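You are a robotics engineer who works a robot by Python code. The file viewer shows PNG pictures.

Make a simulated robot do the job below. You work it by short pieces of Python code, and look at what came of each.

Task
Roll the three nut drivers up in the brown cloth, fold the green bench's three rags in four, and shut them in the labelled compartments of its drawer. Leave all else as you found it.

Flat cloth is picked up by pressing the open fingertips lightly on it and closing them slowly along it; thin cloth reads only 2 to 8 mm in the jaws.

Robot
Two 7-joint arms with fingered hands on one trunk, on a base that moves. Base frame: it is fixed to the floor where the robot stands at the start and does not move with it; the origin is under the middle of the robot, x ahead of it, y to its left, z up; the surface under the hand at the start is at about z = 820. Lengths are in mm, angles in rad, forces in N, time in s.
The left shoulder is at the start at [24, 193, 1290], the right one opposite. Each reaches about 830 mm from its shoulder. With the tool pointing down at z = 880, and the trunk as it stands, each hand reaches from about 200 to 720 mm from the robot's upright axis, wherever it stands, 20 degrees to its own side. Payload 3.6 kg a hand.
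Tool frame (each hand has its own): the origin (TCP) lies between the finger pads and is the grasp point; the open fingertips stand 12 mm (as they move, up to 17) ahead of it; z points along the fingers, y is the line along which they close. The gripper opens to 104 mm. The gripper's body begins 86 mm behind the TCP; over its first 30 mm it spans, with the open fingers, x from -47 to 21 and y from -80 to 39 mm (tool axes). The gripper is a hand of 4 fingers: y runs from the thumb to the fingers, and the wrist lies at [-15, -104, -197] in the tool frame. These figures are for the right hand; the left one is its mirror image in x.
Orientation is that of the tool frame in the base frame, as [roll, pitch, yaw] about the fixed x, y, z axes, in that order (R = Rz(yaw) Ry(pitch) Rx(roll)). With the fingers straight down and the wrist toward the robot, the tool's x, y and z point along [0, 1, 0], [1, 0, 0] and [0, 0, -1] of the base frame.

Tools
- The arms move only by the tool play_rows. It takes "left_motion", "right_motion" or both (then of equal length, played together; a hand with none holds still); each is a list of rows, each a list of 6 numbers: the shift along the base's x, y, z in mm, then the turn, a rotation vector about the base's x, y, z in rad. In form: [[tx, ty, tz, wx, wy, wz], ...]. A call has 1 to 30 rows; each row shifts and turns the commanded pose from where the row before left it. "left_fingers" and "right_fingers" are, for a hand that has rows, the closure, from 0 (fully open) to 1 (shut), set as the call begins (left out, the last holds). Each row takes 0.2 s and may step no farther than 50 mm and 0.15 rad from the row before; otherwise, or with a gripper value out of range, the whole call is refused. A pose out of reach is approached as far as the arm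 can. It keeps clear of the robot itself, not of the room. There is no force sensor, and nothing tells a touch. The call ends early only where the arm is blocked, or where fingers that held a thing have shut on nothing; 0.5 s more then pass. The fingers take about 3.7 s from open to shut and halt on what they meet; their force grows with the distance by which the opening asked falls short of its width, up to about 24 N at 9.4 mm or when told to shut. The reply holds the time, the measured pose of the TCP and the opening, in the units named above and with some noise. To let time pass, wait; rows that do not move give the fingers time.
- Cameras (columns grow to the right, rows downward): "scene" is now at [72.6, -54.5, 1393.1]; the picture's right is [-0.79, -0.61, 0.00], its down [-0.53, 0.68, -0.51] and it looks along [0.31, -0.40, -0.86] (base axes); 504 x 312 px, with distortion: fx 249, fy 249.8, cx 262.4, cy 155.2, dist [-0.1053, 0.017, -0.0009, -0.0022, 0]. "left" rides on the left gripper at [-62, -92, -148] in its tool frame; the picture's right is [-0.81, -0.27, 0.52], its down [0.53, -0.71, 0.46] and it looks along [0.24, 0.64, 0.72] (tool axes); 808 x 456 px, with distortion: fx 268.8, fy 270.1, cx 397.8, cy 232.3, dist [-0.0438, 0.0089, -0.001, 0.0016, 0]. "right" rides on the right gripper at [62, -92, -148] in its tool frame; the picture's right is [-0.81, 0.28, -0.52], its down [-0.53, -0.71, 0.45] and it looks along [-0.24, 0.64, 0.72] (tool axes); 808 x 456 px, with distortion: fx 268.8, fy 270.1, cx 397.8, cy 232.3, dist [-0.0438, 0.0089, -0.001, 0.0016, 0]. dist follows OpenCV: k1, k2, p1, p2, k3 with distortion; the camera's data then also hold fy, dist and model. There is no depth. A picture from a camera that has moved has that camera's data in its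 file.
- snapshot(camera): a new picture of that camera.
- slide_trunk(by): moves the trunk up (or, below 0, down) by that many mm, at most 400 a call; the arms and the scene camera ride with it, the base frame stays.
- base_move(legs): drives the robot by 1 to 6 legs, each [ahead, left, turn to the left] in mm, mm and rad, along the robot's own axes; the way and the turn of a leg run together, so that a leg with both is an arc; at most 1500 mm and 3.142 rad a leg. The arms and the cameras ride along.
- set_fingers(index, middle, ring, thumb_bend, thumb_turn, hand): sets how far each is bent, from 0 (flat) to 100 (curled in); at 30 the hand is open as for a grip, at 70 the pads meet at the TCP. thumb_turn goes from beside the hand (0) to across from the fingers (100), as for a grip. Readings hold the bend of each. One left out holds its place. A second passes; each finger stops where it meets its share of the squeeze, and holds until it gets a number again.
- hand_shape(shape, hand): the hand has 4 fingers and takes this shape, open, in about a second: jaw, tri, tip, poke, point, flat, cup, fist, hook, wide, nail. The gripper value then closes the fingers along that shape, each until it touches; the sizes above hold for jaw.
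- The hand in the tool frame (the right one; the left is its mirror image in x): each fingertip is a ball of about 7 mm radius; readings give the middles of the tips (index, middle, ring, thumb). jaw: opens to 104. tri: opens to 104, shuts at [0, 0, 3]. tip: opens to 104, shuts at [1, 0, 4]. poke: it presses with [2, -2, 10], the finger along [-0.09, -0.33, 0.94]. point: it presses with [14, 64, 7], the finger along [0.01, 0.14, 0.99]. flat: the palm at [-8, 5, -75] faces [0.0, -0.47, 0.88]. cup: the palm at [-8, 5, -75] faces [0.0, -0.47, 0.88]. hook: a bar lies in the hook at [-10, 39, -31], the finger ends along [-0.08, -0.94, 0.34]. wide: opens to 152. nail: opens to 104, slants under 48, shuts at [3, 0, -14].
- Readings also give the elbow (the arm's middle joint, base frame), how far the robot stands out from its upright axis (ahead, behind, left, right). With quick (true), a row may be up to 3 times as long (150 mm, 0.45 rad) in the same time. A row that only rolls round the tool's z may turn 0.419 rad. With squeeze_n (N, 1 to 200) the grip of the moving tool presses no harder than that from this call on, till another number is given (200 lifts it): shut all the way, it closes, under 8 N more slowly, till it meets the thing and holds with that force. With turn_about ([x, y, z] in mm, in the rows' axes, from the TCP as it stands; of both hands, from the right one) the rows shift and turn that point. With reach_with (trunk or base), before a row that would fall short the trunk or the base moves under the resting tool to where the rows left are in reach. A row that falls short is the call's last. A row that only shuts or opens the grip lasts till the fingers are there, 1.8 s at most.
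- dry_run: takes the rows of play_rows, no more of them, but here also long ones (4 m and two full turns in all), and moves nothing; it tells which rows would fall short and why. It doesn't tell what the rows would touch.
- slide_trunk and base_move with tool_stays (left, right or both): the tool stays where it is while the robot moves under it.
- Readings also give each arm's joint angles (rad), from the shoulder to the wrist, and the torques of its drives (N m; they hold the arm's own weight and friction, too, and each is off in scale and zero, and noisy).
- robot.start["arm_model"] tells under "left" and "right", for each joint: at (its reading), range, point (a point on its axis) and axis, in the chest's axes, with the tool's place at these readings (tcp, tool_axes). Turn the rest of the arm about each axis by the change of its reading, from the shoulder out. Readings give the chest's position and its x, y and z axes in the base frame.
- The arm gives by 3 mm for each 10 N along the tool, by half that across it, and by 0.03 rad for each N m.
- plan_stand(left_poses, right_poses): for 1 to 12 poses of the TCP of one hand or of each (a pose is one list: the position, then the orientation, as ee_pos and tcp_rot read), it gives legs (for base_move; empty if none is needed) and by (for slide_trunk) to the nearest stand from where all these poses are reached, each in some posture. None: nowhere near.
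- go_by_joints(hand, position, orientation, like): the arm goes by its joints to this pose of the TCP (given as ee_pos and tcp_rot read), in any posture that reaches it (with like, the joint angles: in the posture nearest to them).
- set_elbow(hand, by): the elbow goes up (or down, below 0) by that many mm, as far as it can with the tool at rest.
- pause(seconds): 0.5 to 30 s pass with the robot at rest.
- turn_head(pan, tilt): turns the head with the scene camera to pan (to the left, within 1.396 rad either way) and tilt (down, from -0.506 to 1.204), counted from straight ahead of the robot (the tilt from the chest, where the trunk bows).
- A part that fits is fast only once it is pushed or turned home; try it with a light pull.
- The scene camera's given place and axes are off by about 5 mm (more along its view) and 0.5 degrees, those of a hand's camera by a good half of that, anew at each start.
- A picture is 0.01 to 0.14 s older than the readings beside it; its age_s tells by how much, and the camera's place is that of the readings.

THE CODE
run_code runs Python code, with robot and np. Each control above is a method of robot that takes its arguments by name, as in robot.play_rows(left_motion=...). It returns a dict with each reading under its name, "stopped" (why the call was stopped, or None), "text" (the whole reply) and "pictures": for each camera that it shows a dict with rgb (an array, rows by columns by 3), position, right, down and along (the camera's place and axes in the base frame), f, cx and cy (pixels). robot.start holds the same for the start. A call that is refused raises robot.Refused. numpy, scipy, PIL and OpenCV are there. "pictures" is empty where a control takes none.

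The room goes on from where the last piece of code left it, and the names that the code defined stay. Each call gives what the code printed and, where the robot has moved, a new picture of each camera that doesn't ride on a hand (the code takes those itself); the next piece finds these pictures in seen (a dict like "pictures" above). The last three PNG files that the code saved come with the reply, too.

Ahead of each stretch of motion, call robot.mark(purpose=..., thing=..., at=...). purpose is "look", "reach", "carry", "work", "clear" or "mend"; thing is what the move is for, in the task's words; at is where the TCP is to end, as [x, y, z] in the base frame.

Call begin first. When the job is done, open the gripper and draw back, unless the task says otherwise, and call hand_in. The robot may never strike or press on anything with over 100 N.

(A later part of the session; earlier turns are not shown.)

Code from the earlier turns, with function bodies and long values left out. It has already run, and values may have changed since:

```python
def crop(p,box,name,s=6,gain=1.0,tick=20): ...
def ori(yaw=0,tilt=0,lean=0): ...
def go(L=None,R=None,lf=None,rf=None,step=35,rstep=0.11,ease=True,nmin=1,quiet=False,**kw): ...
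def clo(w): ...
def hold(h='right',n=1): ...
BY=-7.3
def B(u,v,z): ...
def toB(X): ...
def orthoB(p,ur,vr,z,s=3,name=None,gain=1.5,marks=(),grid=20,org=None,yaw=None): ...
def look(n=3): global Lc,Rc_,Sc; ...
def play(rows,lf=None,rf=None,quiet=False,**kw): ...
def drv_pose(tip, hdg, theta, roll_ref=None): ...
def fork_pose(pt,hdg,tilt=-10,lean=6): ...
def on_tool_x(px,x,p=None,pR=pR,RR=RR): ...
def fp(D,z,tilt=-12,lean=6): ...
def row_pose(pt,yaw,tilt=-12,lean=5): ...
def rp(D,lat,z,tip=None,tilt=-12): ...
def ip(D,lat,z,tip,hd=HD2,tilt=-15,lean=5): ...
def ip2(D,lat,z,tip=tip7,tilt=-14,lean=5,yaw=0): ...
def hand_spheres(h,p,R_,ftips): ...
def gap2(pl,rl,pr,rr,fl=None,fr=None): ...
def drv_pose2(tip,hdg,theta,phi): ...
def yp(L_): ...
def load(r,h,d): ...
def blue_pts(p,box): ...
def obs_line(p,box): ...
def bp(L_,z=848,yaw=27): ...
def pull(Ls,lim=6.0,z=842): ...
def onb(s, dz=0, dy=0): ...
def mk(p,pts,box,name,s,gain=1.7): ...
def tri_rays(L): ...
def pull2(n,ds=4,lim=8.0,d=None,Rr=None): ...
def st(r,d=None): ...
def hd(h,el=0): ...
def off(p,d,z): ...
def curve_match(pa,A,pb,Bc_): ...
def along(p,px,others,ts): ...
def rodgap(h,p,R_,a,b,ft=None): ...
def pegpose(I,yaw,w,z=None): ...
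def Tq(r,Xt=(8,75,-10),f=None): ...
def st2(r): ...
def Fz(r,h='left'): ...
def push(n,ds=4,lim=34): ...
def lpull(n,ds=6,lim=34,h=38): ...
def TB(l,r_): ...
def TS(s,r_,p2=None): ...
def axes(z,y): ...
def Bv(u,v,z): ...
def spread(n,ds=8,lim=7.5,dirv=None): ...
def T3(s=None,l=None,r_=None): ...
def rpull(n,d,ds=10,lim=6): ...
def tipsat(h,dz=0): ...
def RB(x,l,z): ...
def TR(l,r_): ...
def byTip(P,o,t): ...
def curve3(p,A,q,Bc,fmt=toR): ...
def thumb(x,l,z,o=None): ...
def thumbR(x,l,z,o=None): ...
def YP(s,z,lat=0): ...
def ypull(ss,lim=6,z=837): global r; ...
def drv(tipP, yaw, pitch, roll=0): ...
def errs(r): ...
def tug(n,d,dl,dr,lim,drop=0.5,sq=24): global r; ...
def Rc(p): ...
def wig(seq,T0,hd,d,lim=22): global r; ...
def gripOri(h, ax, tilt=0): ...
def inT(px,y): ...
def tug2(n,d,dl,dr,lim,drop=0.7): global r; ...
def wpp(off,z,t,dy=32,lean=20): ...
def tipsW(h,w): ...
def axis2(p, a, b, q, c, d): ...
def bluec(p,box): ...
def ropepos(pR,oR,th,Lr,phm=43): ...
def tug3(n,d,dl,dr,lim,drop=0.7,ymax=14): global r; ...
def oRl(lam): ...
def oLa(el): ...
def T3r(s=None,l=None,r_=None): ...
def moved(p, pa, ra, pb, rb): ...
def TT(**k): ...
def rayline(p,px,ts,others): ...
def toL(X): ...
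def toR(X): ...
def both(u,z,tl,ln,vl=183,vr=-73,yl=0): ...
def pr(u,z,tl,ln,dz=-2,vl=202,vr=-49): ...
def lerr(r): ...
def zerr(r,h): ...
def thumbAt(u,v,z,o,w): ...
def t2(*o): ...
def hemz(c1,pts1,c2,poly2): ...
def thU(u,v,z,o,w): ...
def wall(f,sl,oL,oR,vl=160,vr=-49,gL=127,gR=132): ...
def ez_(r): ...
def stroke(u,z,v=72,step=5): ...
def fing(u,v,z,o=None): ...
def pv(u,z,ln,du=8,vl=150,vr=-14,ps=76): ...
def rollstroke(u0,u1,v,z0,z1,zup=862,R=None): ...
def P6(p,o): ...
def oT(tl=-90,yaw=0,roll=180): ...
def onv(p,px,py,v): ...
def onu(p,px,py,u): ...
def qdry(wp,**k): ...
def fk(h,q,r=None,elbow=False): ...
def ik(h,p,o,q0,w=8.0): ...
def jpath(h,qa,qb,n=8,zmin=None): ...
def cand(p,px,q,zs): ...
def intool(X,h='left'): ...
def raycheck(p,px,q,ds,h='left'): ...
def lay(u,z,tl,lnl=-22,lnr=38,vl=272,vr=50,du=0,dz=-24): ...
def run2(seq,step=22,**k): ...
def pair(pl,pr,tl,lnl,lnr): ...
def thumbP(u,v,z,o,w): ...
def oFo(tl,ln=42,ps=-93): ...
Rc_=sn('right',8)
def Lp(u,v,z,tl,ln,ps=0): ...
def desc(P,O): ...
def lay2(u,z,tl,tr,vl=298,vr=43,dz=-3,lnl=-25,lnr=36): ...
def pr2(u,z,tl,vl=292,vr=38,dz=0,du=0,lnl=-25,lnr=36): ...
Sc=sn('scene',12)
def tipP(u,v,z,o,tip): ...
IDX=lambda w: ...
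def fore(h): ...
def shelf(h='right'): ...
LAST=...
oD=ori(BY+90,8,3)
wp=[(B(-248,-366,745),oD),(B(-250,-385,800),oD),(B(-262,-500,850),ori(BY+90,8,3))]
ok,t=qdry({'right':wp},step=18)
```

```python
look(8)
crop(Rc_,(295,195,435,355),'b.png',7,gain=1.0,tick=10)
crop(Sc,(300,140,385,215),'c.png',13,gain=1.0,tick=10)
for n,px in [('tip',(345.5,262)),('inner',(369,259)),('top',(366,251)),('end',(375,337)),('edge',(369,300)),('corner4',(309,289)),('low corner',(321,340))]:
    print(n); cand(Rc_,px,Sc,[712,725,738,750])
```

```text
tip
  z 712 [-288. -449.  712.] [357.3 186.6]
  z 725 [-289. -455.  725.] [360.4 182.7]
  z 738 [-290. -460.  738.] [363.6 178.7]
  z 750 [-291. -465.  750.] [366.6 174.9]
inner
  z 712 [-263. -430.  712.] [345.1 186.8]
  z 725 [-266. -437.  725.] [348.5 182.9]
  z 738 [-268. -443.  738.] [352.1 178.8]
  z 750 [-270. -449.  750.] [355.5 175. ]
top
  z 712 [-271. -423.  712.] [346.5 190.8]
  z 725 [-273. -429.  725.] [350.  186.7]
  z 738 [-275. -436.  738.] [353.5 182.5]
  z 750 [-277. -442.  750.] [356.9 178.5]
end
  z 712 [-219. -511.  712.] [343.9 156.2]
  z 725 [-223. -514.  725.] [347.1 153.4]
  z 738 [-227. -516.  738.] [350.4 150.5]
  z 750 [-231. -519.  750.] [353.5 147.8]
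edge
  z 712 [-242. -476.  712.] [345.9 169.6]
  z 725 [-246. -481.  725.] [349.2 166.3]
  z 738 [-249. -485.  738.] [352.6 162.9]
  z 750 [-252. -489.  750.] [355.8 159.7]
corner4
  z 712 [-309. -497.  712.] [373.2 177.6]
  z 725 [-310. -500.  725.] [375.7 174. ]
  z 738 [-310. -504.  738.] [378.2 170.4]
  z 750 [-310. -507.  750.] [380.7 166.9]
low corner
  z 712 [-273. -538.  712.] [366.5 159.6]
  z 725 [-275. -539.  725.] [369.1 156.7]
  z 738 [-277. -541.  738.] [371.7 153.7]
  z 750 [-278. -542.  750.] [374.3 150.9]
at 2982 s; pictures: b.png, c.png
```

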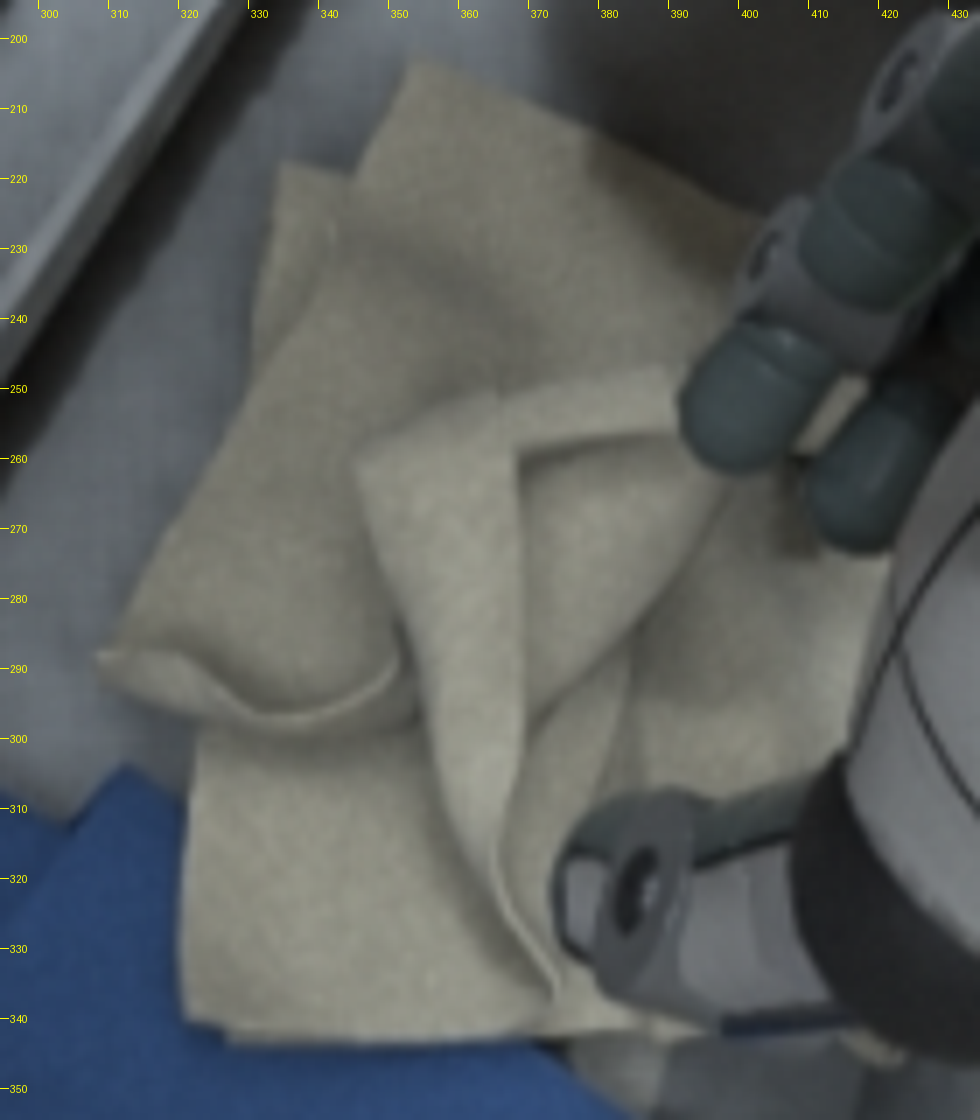

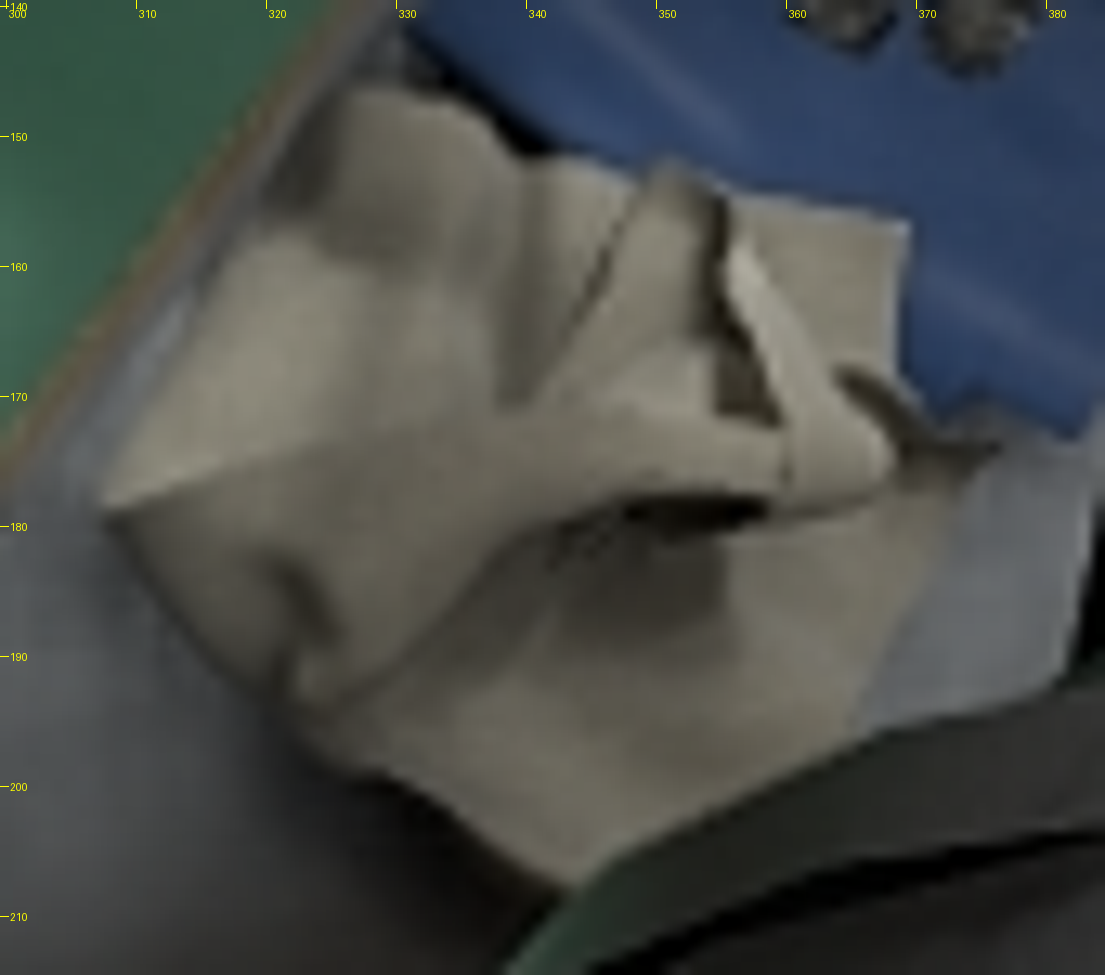

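```python
def drawer_gap(P,o,ft):
    S,rr=hand_spheres('right',P,o,ft); X=np.array([toB(s) for s in S])
    def box(lo,hi): return (np.linalg.norm(X-np.clip(X,lo,hi),axis=1)-rr).min().round(1)
    return dict(bench=box([-183,-900,791],[400,256,820]),div=box([-352,-680,700],[-346,-258,762]),back=box([-163,-680,700],[-155,-258,786]),left=box([-470,-258,700],[-150,-250,786]),front=box([-480,-700,690],[-460,-240,800]),floor=(X[:,2]-rr).min().round(1))
ft0=[[6,7,4],[-11,7,4],[-27,8,0],[0,-8,3]]
oa=ori(BY+85,4,-12); ob=ori(BY+85,4,-25); oc=ori(BY+85,4,-38)
path=[(B(-279,-459,790),oa),(B(-279,-459,749),oa),(B(-245,-478,768),ob),(B(-215,-492,752),oc),(B(-200,-497,730),oc)]
for P,o in path: print(drawer_gap(P,o,LAST['right_fingertips']))
print(qdry({'right':path},step=12))
```

```text
{'bench': np.float64(60.6), 'div': np.float64(61.0), 'back': np.float64(81.1), 'left': np.float64(152.3), 'front': np.float64(130.4), 'floor': np.float64(777.3)}
{'bench': np.float64(62.2), 'div': np.float64(49.3), 'back': np.float64(80.6), 'left': np.float64(146.5), 'front': np.float64(98.0), 'floor': np.float64(736.3)}
{'bench': np.float64(31.1), 'div': np.float64(77.8), 'back': np.float64(48.6), 'left': np.float64(166.1), 'front': np.float64(99.3), 'floor': np.float64(754.3)}
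{'bench': np.float64(11.9), 'div': np.float64(53.3), 'back': np.float64(21.7), 'left': np.float64(177.7), 'front': np.float64(82.7), 'floor': np.float64(737.5)}
{'bench': np.float64(12.1), 'div': np.float64(30.7), 'back': np.float64(6.7), 'left': np.float64(182.4), 'front': np.float64(92.0), 'floor': np.float64(715.5)}
(True, 'every row is in reach')
at 2982 s; pictures: scene
```

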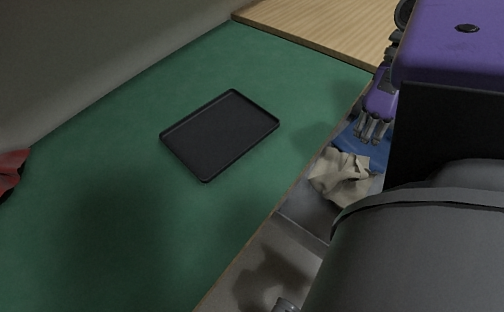

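```python
robot.mark(purpose='mend',thing='beige rag',at=path[1][0].tolist())
r=go(R=path[:2],step=16,rf=clo(46))
look(4)
crop(Rc_,(280,200,480,400),'b.png',5,gain=1.0)
crop(Sc,(300,130,390,215),'c.png',11,gain=1.1,tick=10)
```

```text
right pos [ 153.7 -432.7  749.7] err [ 0.9 -0.3  0.7] rerr [ 0.2 -0.  -0.1] w 45.4 bend [53.0, 53.0, 52.0, 54.0, 100.0] elbow [-68.0, -431.0, 1165.0]
["right joints allow a turn about the tool's z of: [1.047, -2.269]"]
at 2984 s; pictures: scene, b.png, c.png
```

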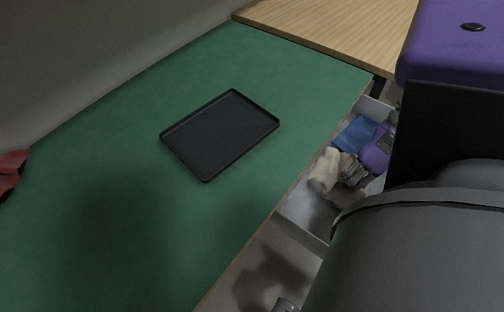

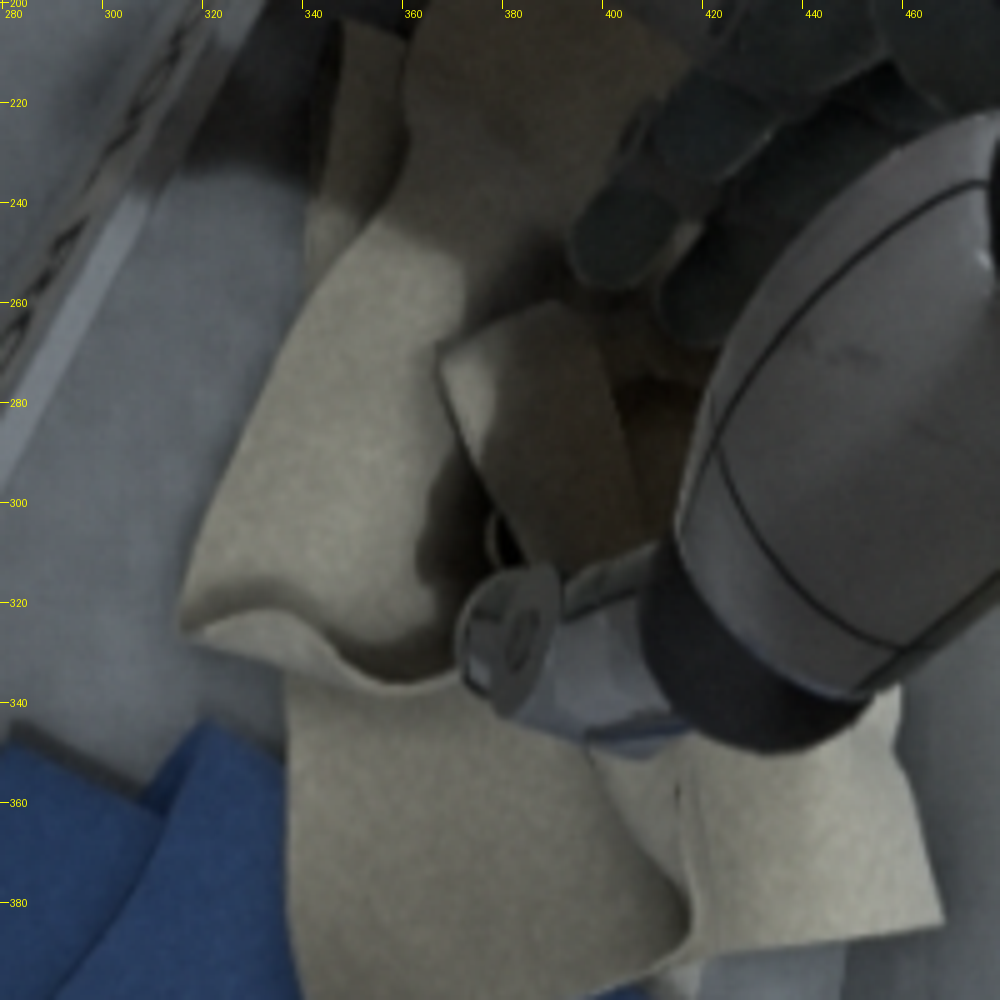

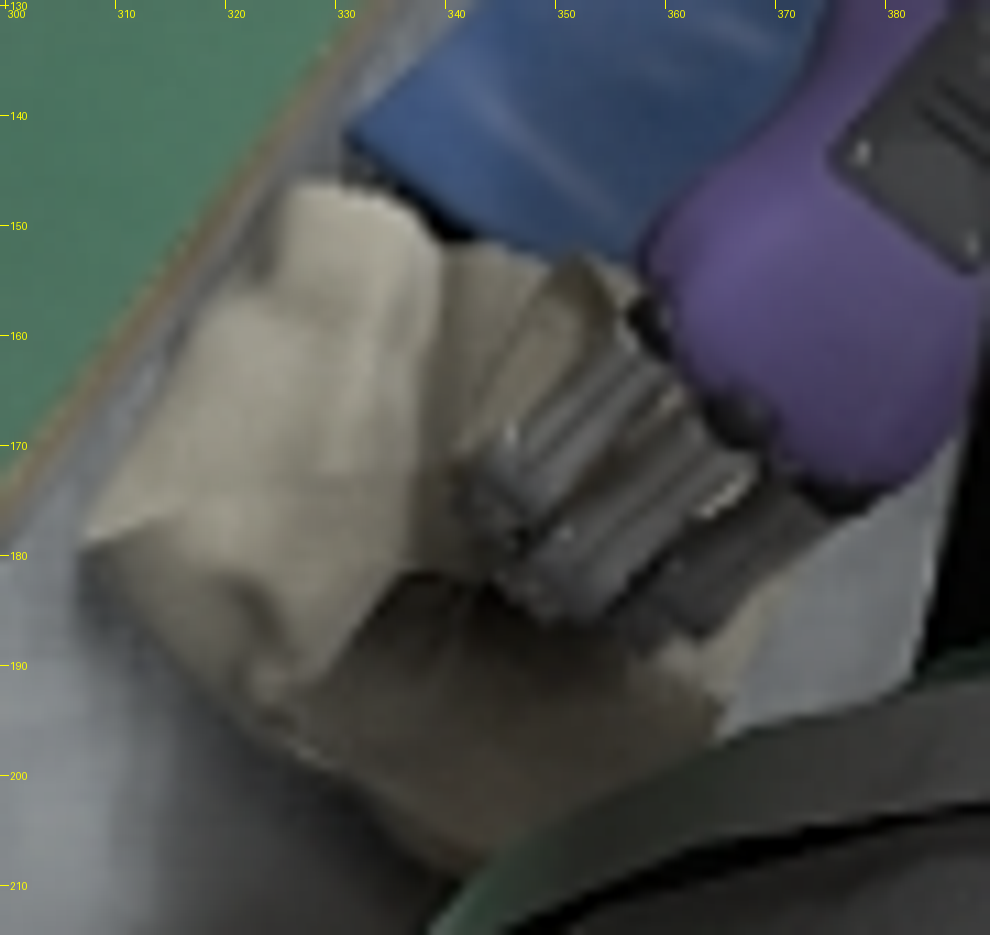

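```python
r=go(R=[(B(-280,-459,741),oa)],rf=1,nmin=10,ease=False,squeeze_n=10)
r=play(hold('right',2))
r=go(R=[(B(-262,-468,760),oa),path[2],path[3]],step=10)
look(4)
crop(Rc_,(240,180,500,420),'b.png',4,gain=1.0)
crop(Sc,(300,130,390,215),'c.png',11,gain=1.1,tick=10)
```

```text
right pos [ 152.6 -432.6  741.7] err [ 0.8 -0.3  0.7] rerr [ 0.1 -0.  -0.1] w 0.0 bend [70.0, 71.0, 72.0, 70.0, 100.0] elbow [-66.0, -434.0, 1161.0]
["right joints allow a turn about the tool's z of: [1.047, -2.443]"]
right pos [ 152.6 -432.5  741.8] err [ 0.8 -0.2  0.8] rerr [ 0.2 -0.  -0.1] w 0.0 bend [70.0, 71.0, 72.0, 70.0, 100.0] elbow [-66.0, -434.0, 1161.0]
["right joints allow a turn about the tool's z of: [1.047, -2.443]"]
right pos [ 213.6 -472.5  752.9] err [1.5 0.8 0.9] rerr [ 0.  -0.3  0.1] w 0.0 bend [70.0, 71.0, 72.0, 70.0, 100.0] elbow [-87.0, -416.0, 1120.0]
["right joints allow a turn about the tool's z of: [1.047, -2.094]"]
at 2994 s; pictures: scene, b.png, c.png
```

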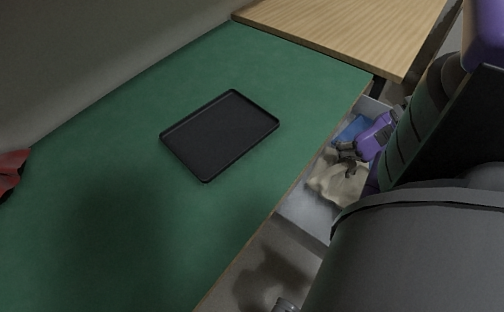

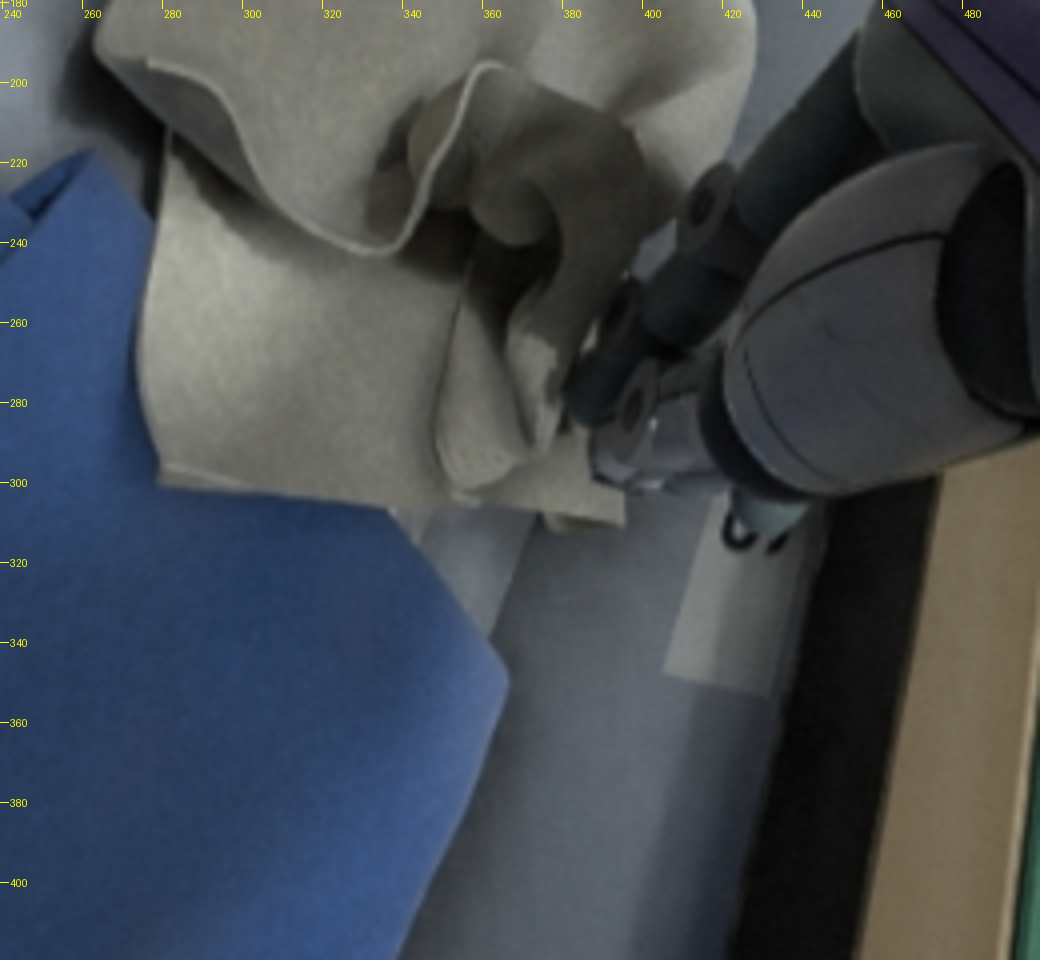

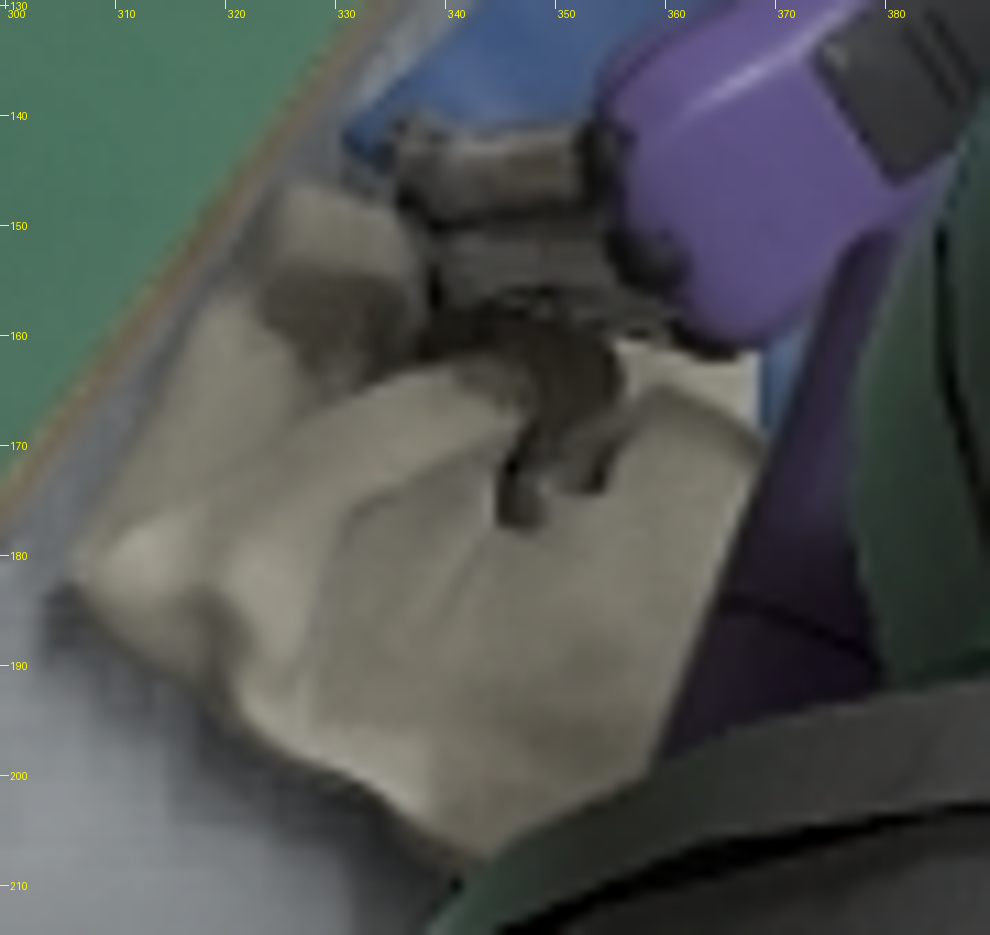

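```python
look(8)
crop(Rc_,(240,100,450,330),'b.png',5,gain=1.3)
for n,px in [('hem top',(361,195)),('hem low',(336,243)),('bulge',(400,225)),('pt',(374,292)),('end',(355,299)),('ridge',(367,262))]:
    print(n); cand(Rc_,px,Sc,[712,725,738,750,762])
```

```text
hem top
  z 712 [-247. -438.  712.] [340.5 181.3]
  z 725 [-259. -451.  725.] [348.8 177.3]
  z 738 [-271. -465.  738.] [357.3 173.2]
  z 750 [-282. -478.  750.] [365.2 169.3]
  z 762 [-293. -490.  762.] [373.3 165.3]
hem low
  z 712 [-246. -485.  712.] [348.5 168.2]
  z 725 [-258. -493.  725.] [355.8 165.5]
  z 738 [-270. -502.  738.] [363.2 162.7]
  z 750 [-282. -510.  750.] [370.3 160.1]
  z 762 [-293. -518.  762.] [377.6 157.3]
bulge
  z 712 [-181. -412.  712.] [312.2 174.6]
  z 725 [-200. -428.  725.] [323.  171.3]
  z 738 [-219. -444.  738.] [334.2 167.8]
  z 750 [-236. -460.  750.] [344.7 164.6]
  z 762 [-254. -475.  762.] [355.4 161.2]
pt
  z 712 [-180. -487.  712.] [326.5 154.9]
  z 725 [-199. -495.  725.] [335.5 153.4]
  z 738 [-218. -504.  738.] [344.8 151.9]
  z 750 [-236. -512.  750.] [353.7 150.4]
  z 762 [-253. -520.  762.] [362.9 148.9]
end
  z 712 [-201. -504.  712.] [336.5 154.5]
  z 725 [-218. -511.  725.] [344.6 153.1]
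  z 738 [-234. -518.  738.] [353.  151.6]
  z 750 [-250. -524.  750.] [361.  150.2]
  z 762 [-266. -530.  762.] [369.2 148.7]
ridge
  z 712 [-206. -473.  712.] [332.6 163.2]
  z 725 [-222. -483.  725.] [341.2 161. ]
  z 738 [-238. -493.  738.] [350.1 158.7]
  z 750 [-253. -502.  750.] [358.6 156.5]
  z 762 [-269. -512.  762.] [367.3 154.2]
at 3000 s; pictures: b.png
```

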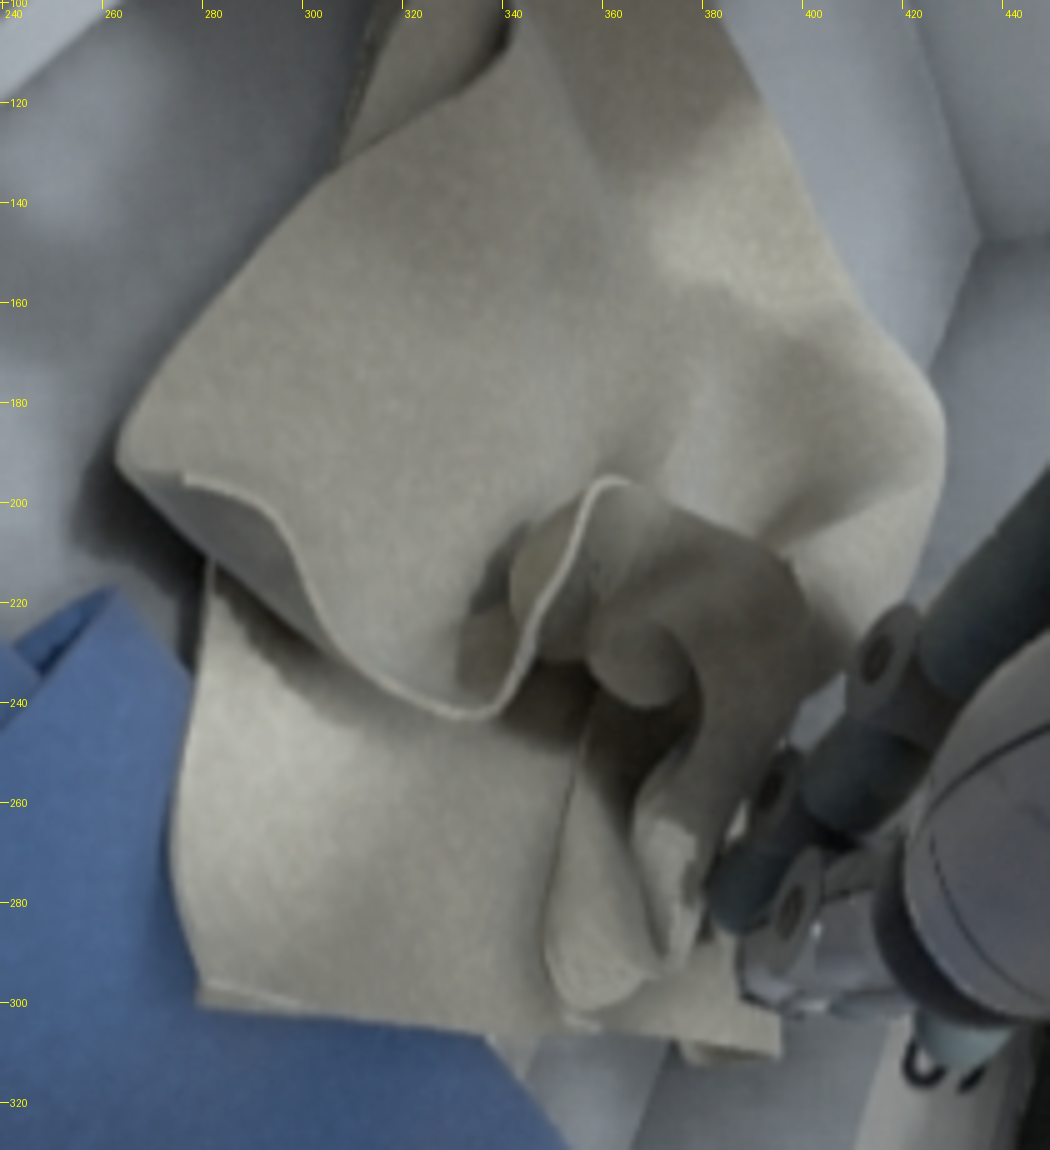

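```python
print(np.round(LAST['right_joint angles'],2))
ftw=[[6,59,3],[-11,59,4],[-28,60,0],[0,-60,2]]
for ps,tl,ln in [(0,0,0),(0,-5,4),(15,0,4),(-15,0,4),(30,0,4)]:
    o=ori(BY+ps,tl,ln)
    wp=[(B(-250,-490,800),ori(BY+(85+ps)/2,2,-18)),(B(-280,-490,815),o),(B(-290,-480,722),o),(B(-238,-490,722),o)]
    print(ps,tl,ln,qdry({'right':wp},step=20),drawer_gap(*wp[-1],ftw),drawer_gap(*wp[-2],ft0)['div'])
```

```text
[ 2.08  2.41 -2.31  1.84 -0.62  0.81  0.2 ]
0 0 0 (True, 'every row is in reach') {'bench': np.float64(9.3), 'div': np.float64(40.0), 'back': np.float64(8.0), 'left': np.float64(167.6), 'front': np.float64(122.6), 'floor': np.float64(711.0)} 13.8
0 -5 4 (True, 'every row is in reach') {'bench': np.float64(12.7), 'div': np.float64(34.6), 'back': np.float64(8.1), 'left': np.float64(175.2), 'front': np.float64(102.9), 'floor': np.float64(706.8)} 7.8
15 0 4 (True, 'every row is in reach') {'bench': np.float64(5.9), 'div': np.float64(42.0), 'back': np.float64(2.8), 'left': np.float64(202.0), 'front': np.float64(118.8), 'floor': np.float64(710.2)} 15.5
-15 0 4 (True, 'every row is in reach') {'bench': np.float64(12.4), 'div': np.float64(41.4), 'back': np.float64(9.4), 'left': np.float64(159.2), 'front': np.float64(118.8), 'floor': np.float64(710.2)} 13.3
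30 0 4 (True, 'every row is in reach') {'bench': np.float64(-1.0), 'div': np.float64(48.0), 'back': np.float64(1.8), 'left': np.float64(190.1), 'front': np.float64(116.0), 'floor': np.float64(710.2)} 19.1
at 3002 s; pictures: scene
```

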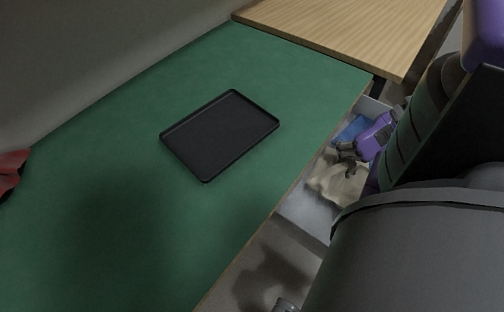

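```python
oE=ori(BY-10,0,3)
wp=[(B(-228,-495,790),ori(BY+80,3,-30)),(B(-280,-497,805),ori(BY+35,2,-10)),(B(-305,-497,790),oE)]
ok,t=qdry({'right':wp},step=20); print(ok,t,[drawer_gap(*w,ft0)['bench'] for w in wp])
if ok:
    robot.mark(purpose='mend',thing='beige rag',at=B(-290,-485,724).tolist())
    r=go(R=wp,step=20,rf=clo(14))
    look(8)
    print(np.round(LAST['right_joint angles'],2))
    crop(Rc_,(260,170,480,380),'b.png',5,gain=1.2)
    orthoB(Rc_,(-360,-150),(-580,-330),720,4,'a.png')
    crop(Sc,(300,130,390,215),'c.png',11,gain=1.1,tick=10)
```

```text
True every row is in reach [np.float64(13.5), np.float64(52.4), np.float64(87.1)]
right pos [ 122.9 -466.6  790.8] err [0.7 0.2 0.8] rerr [-0.1 -0.2  0.1] w 13.7 bend [64.0, 65.0, 64.0, 65.0, 100.0] elbow [-92.0, -381.0, 1244.0]
["right joints allow a turn about the tool's z of: [0.0, -4.189]"]
[ 1.57  2.56 -2.29  2.19  0.71  0.19  0.56]
at 3009 s; pictures: scene, b.png, a.png, c.png
```

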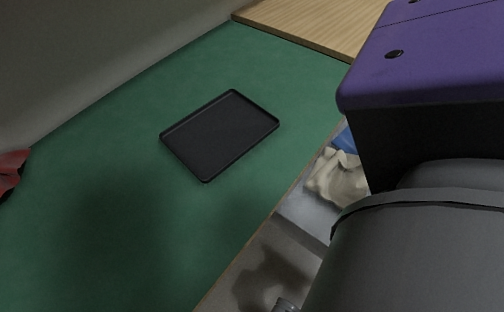

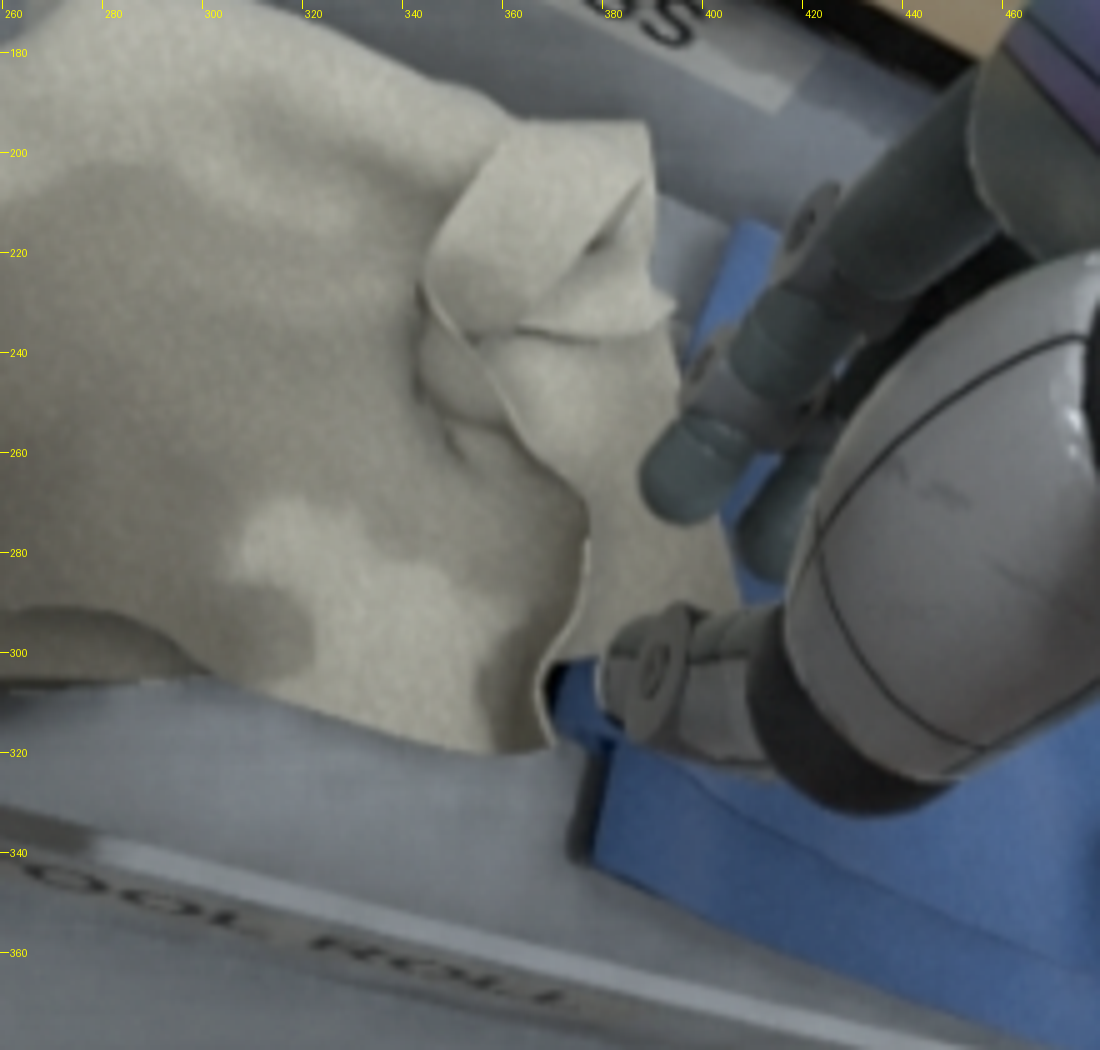

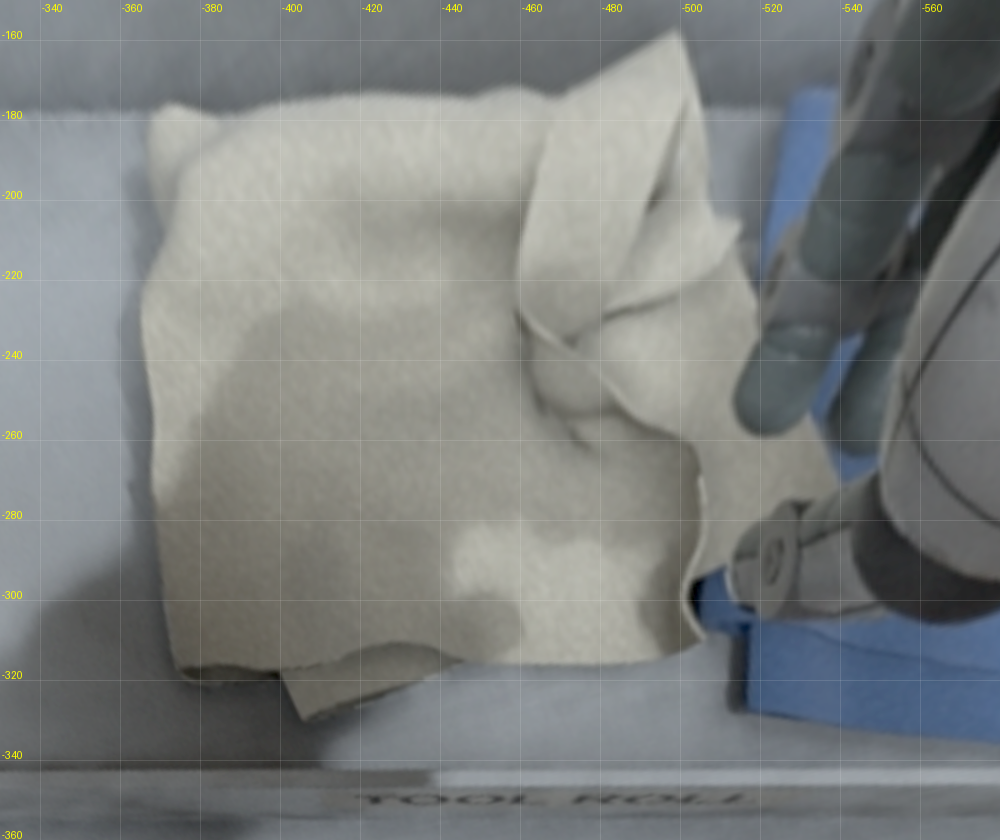

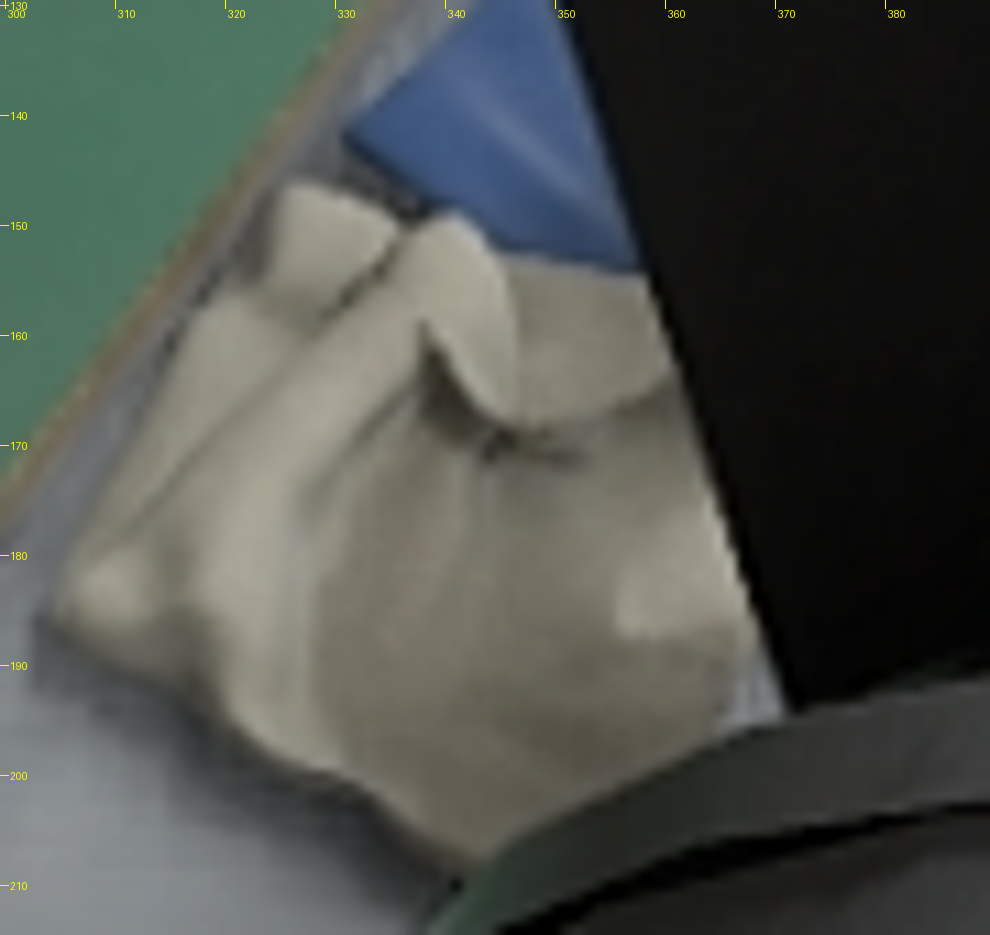

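```python
ft=LAST['right_fingertips']
o1=ori(BY-10,-5,3); o2=ori(BY-10,-22,3)
wp=[(B(-285,-468,745),o1),(B(-270,-470,728),o1),(B(-235,-478,729),ori(BY-10,-14,3)),(B(-205,-485,730),o2)]
for w in wp: print(drawer_gap(*w,ft))
ok,t=qdry({'right':wp+[(B(-235,-485,765),o2),(B(-300,-497,800),oE)]},step=10); print(ok,t)
if ok:
    r=go(R=wp,step=9)
    r=go(R=[(B(-215,-485,750),o2),(B(-300,-497,800),oE)],step=18)
    look(8)
    crop(Rc_,(260,150,480,360),'b.png',5,gain=1.2)
    orthoB(Rc_,(-360,-150),(-580,-330),720,4,'a.png')
    crop(Sc,(300,130,390,215),'c.png',11,gain=1.1,tick=10)
```

```text
{'bench': np.float64(64.1), 'div': np.float64(25.4), 'back': np.float64(83.5), 'left': np.float64(149.6), 'front': np.float64(96.0), 'floor': np.float64(732.8)}
{'bench': np.float64(53.9), 'div': np.float64(25.2), 'back': np.float64(68.5), 'left': np.float64(141.9), 'front': np.float64(87.2), 'floor': np.float64(715.8)}
{'bench': np.float64(25.9), 'div': np.float64(44.3), 'back': np.float64(39.6), 'left': np.float64(137.7), 'front': np.float64(74.9), 'floor': np.float64(714.7)}
{'bench': np.float64(6.8), 'div': np.float64(52.4), 'back': np.float64(13.4), 'left': np.float64(135.0), 'front': np.float64(65.6), 'floor': np.float64(714.0)}
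True every row is in reach
right pos [ 223.9 -467.4  731.3] err [1.  0.2 1.3] rerr [ 0.2 -0.1  0.1] w 13.7 bend [64.0, 65.0, 64.0, 65.0, 100.0] elbow [134.0, -505.0, 1145.0]
["right joints allow a turn about the tool's z of: [1.222, -5.934]"]
right pos [ 128.2 -467.5  801. ] err [ 1. -0.  1.] rerr [-0.2 -0.  -0.2] w 14.0 bend [64.0, 65.0, 64.0, 65.0, 100.0] elbow [178.0, -483.0, 1239.0]
["right joints allow a turn about the tool's z of: [0.873, -3.491]"]
at 3017 s; pictures: scene, b.png, a.png, c.png
```

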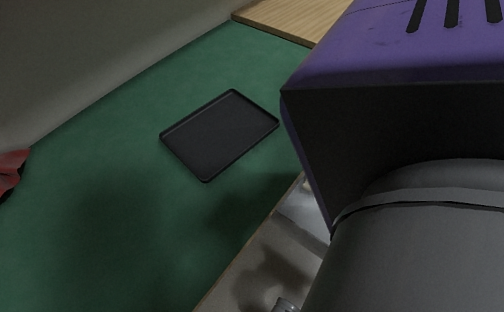

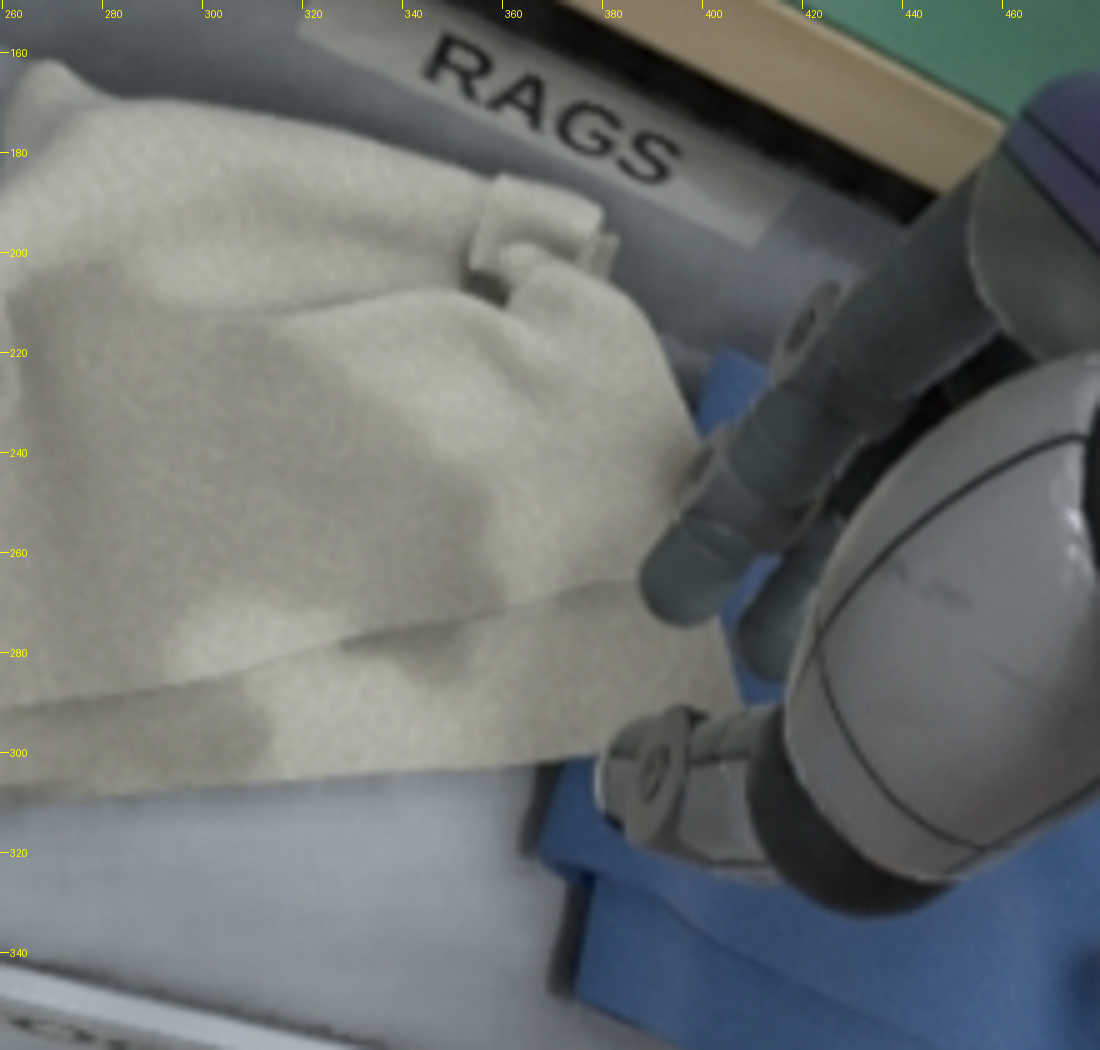

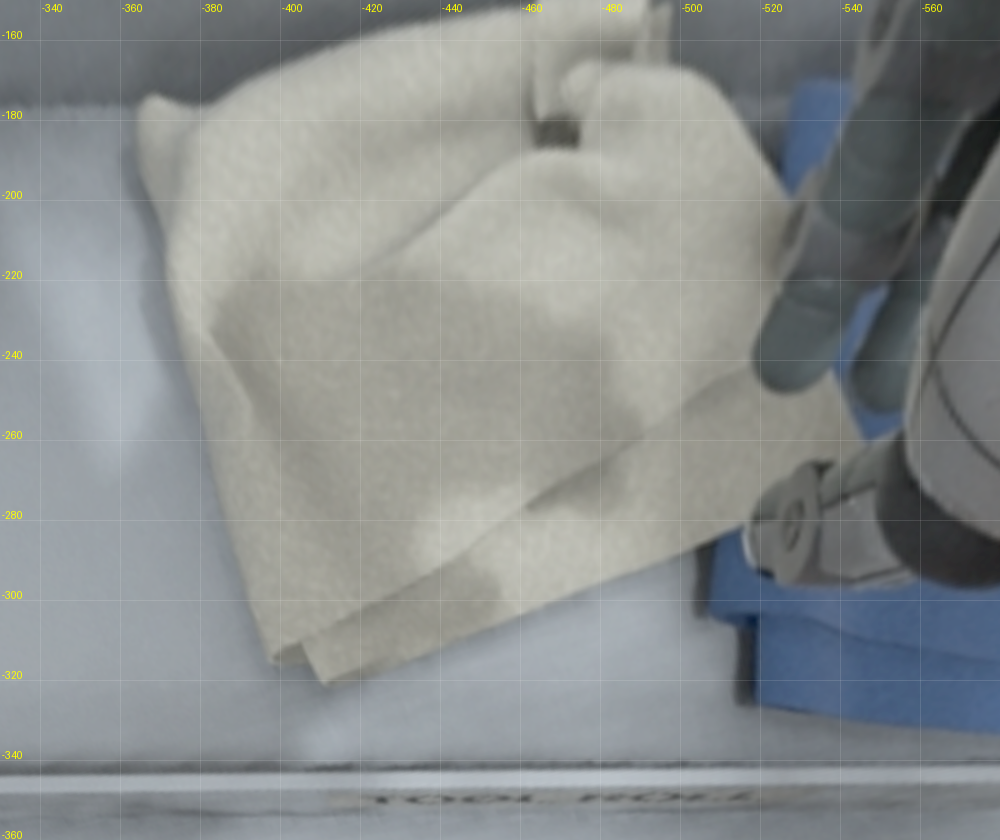

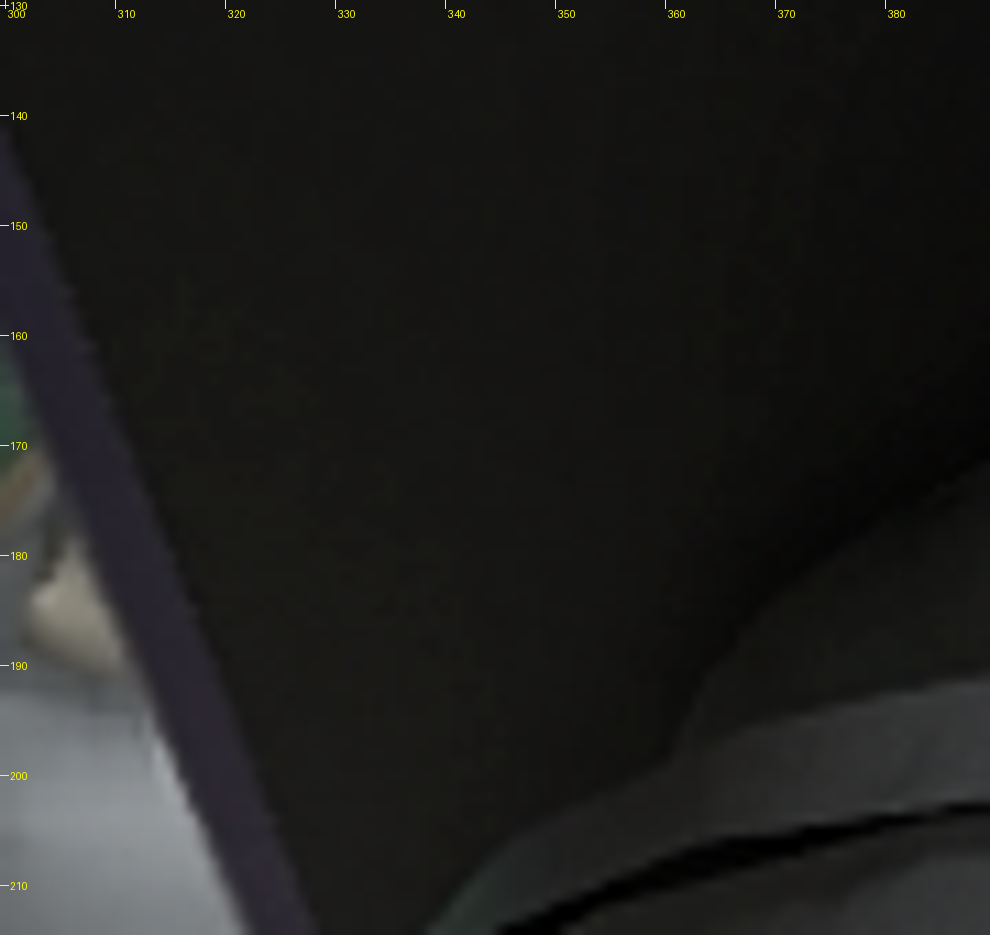

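```python
o3=ori(BY-5,6,-4); tI=LAST['right_fingertips'][0]
A0=tipP(-236,-488,711,o3,tI); A1=tipP(-280,-484,711,o3,tI)
print(drawer_gap(A0,o3,ft),drawer_gap(A1,o3,ft))
ok,t=qdry({'right':[(A0+[0,0,25],o3),(A0,o3),(A1,o3)]},step=12); print(ok,t)
if ok:
    r=go(R=[(A0+[0,0,25],o3),(A0,o3)],step=14)
    look(3)
    crop(Rc_,(260,150,480,360),'b.png',5,gain=1.2)
```

```text
{'bench': np.float64(16.7), 'div': np.float64(54.8), 'back': np.float64(38.7), 'left': np.float64(158.0), 'front': np.float64(136.8), 'floor': np.float64(710.6)} {'bench': np.float64(60.7), 'div': np.float64(16.9), 'back': np.float64(81.7), 'left': np.float64(154.6), 'front': np.float64(99.9), 'floor': np.float64(710.6)}
True every row is in reach
right pos [ 177.9 -468.9  724.4] err [0.9 0.7 1.1] rerr [-0.1 -0.  -0.1] w 14.0 bend [65.0, 65.0, 64.0, 65.0, 100.0] elbow [173.0, -493.0, 1208.0]
["right joints allow a turn about the tool's z of: [0.698, -3.491]"]
at 3020 s; pictures: scene, b.png
```

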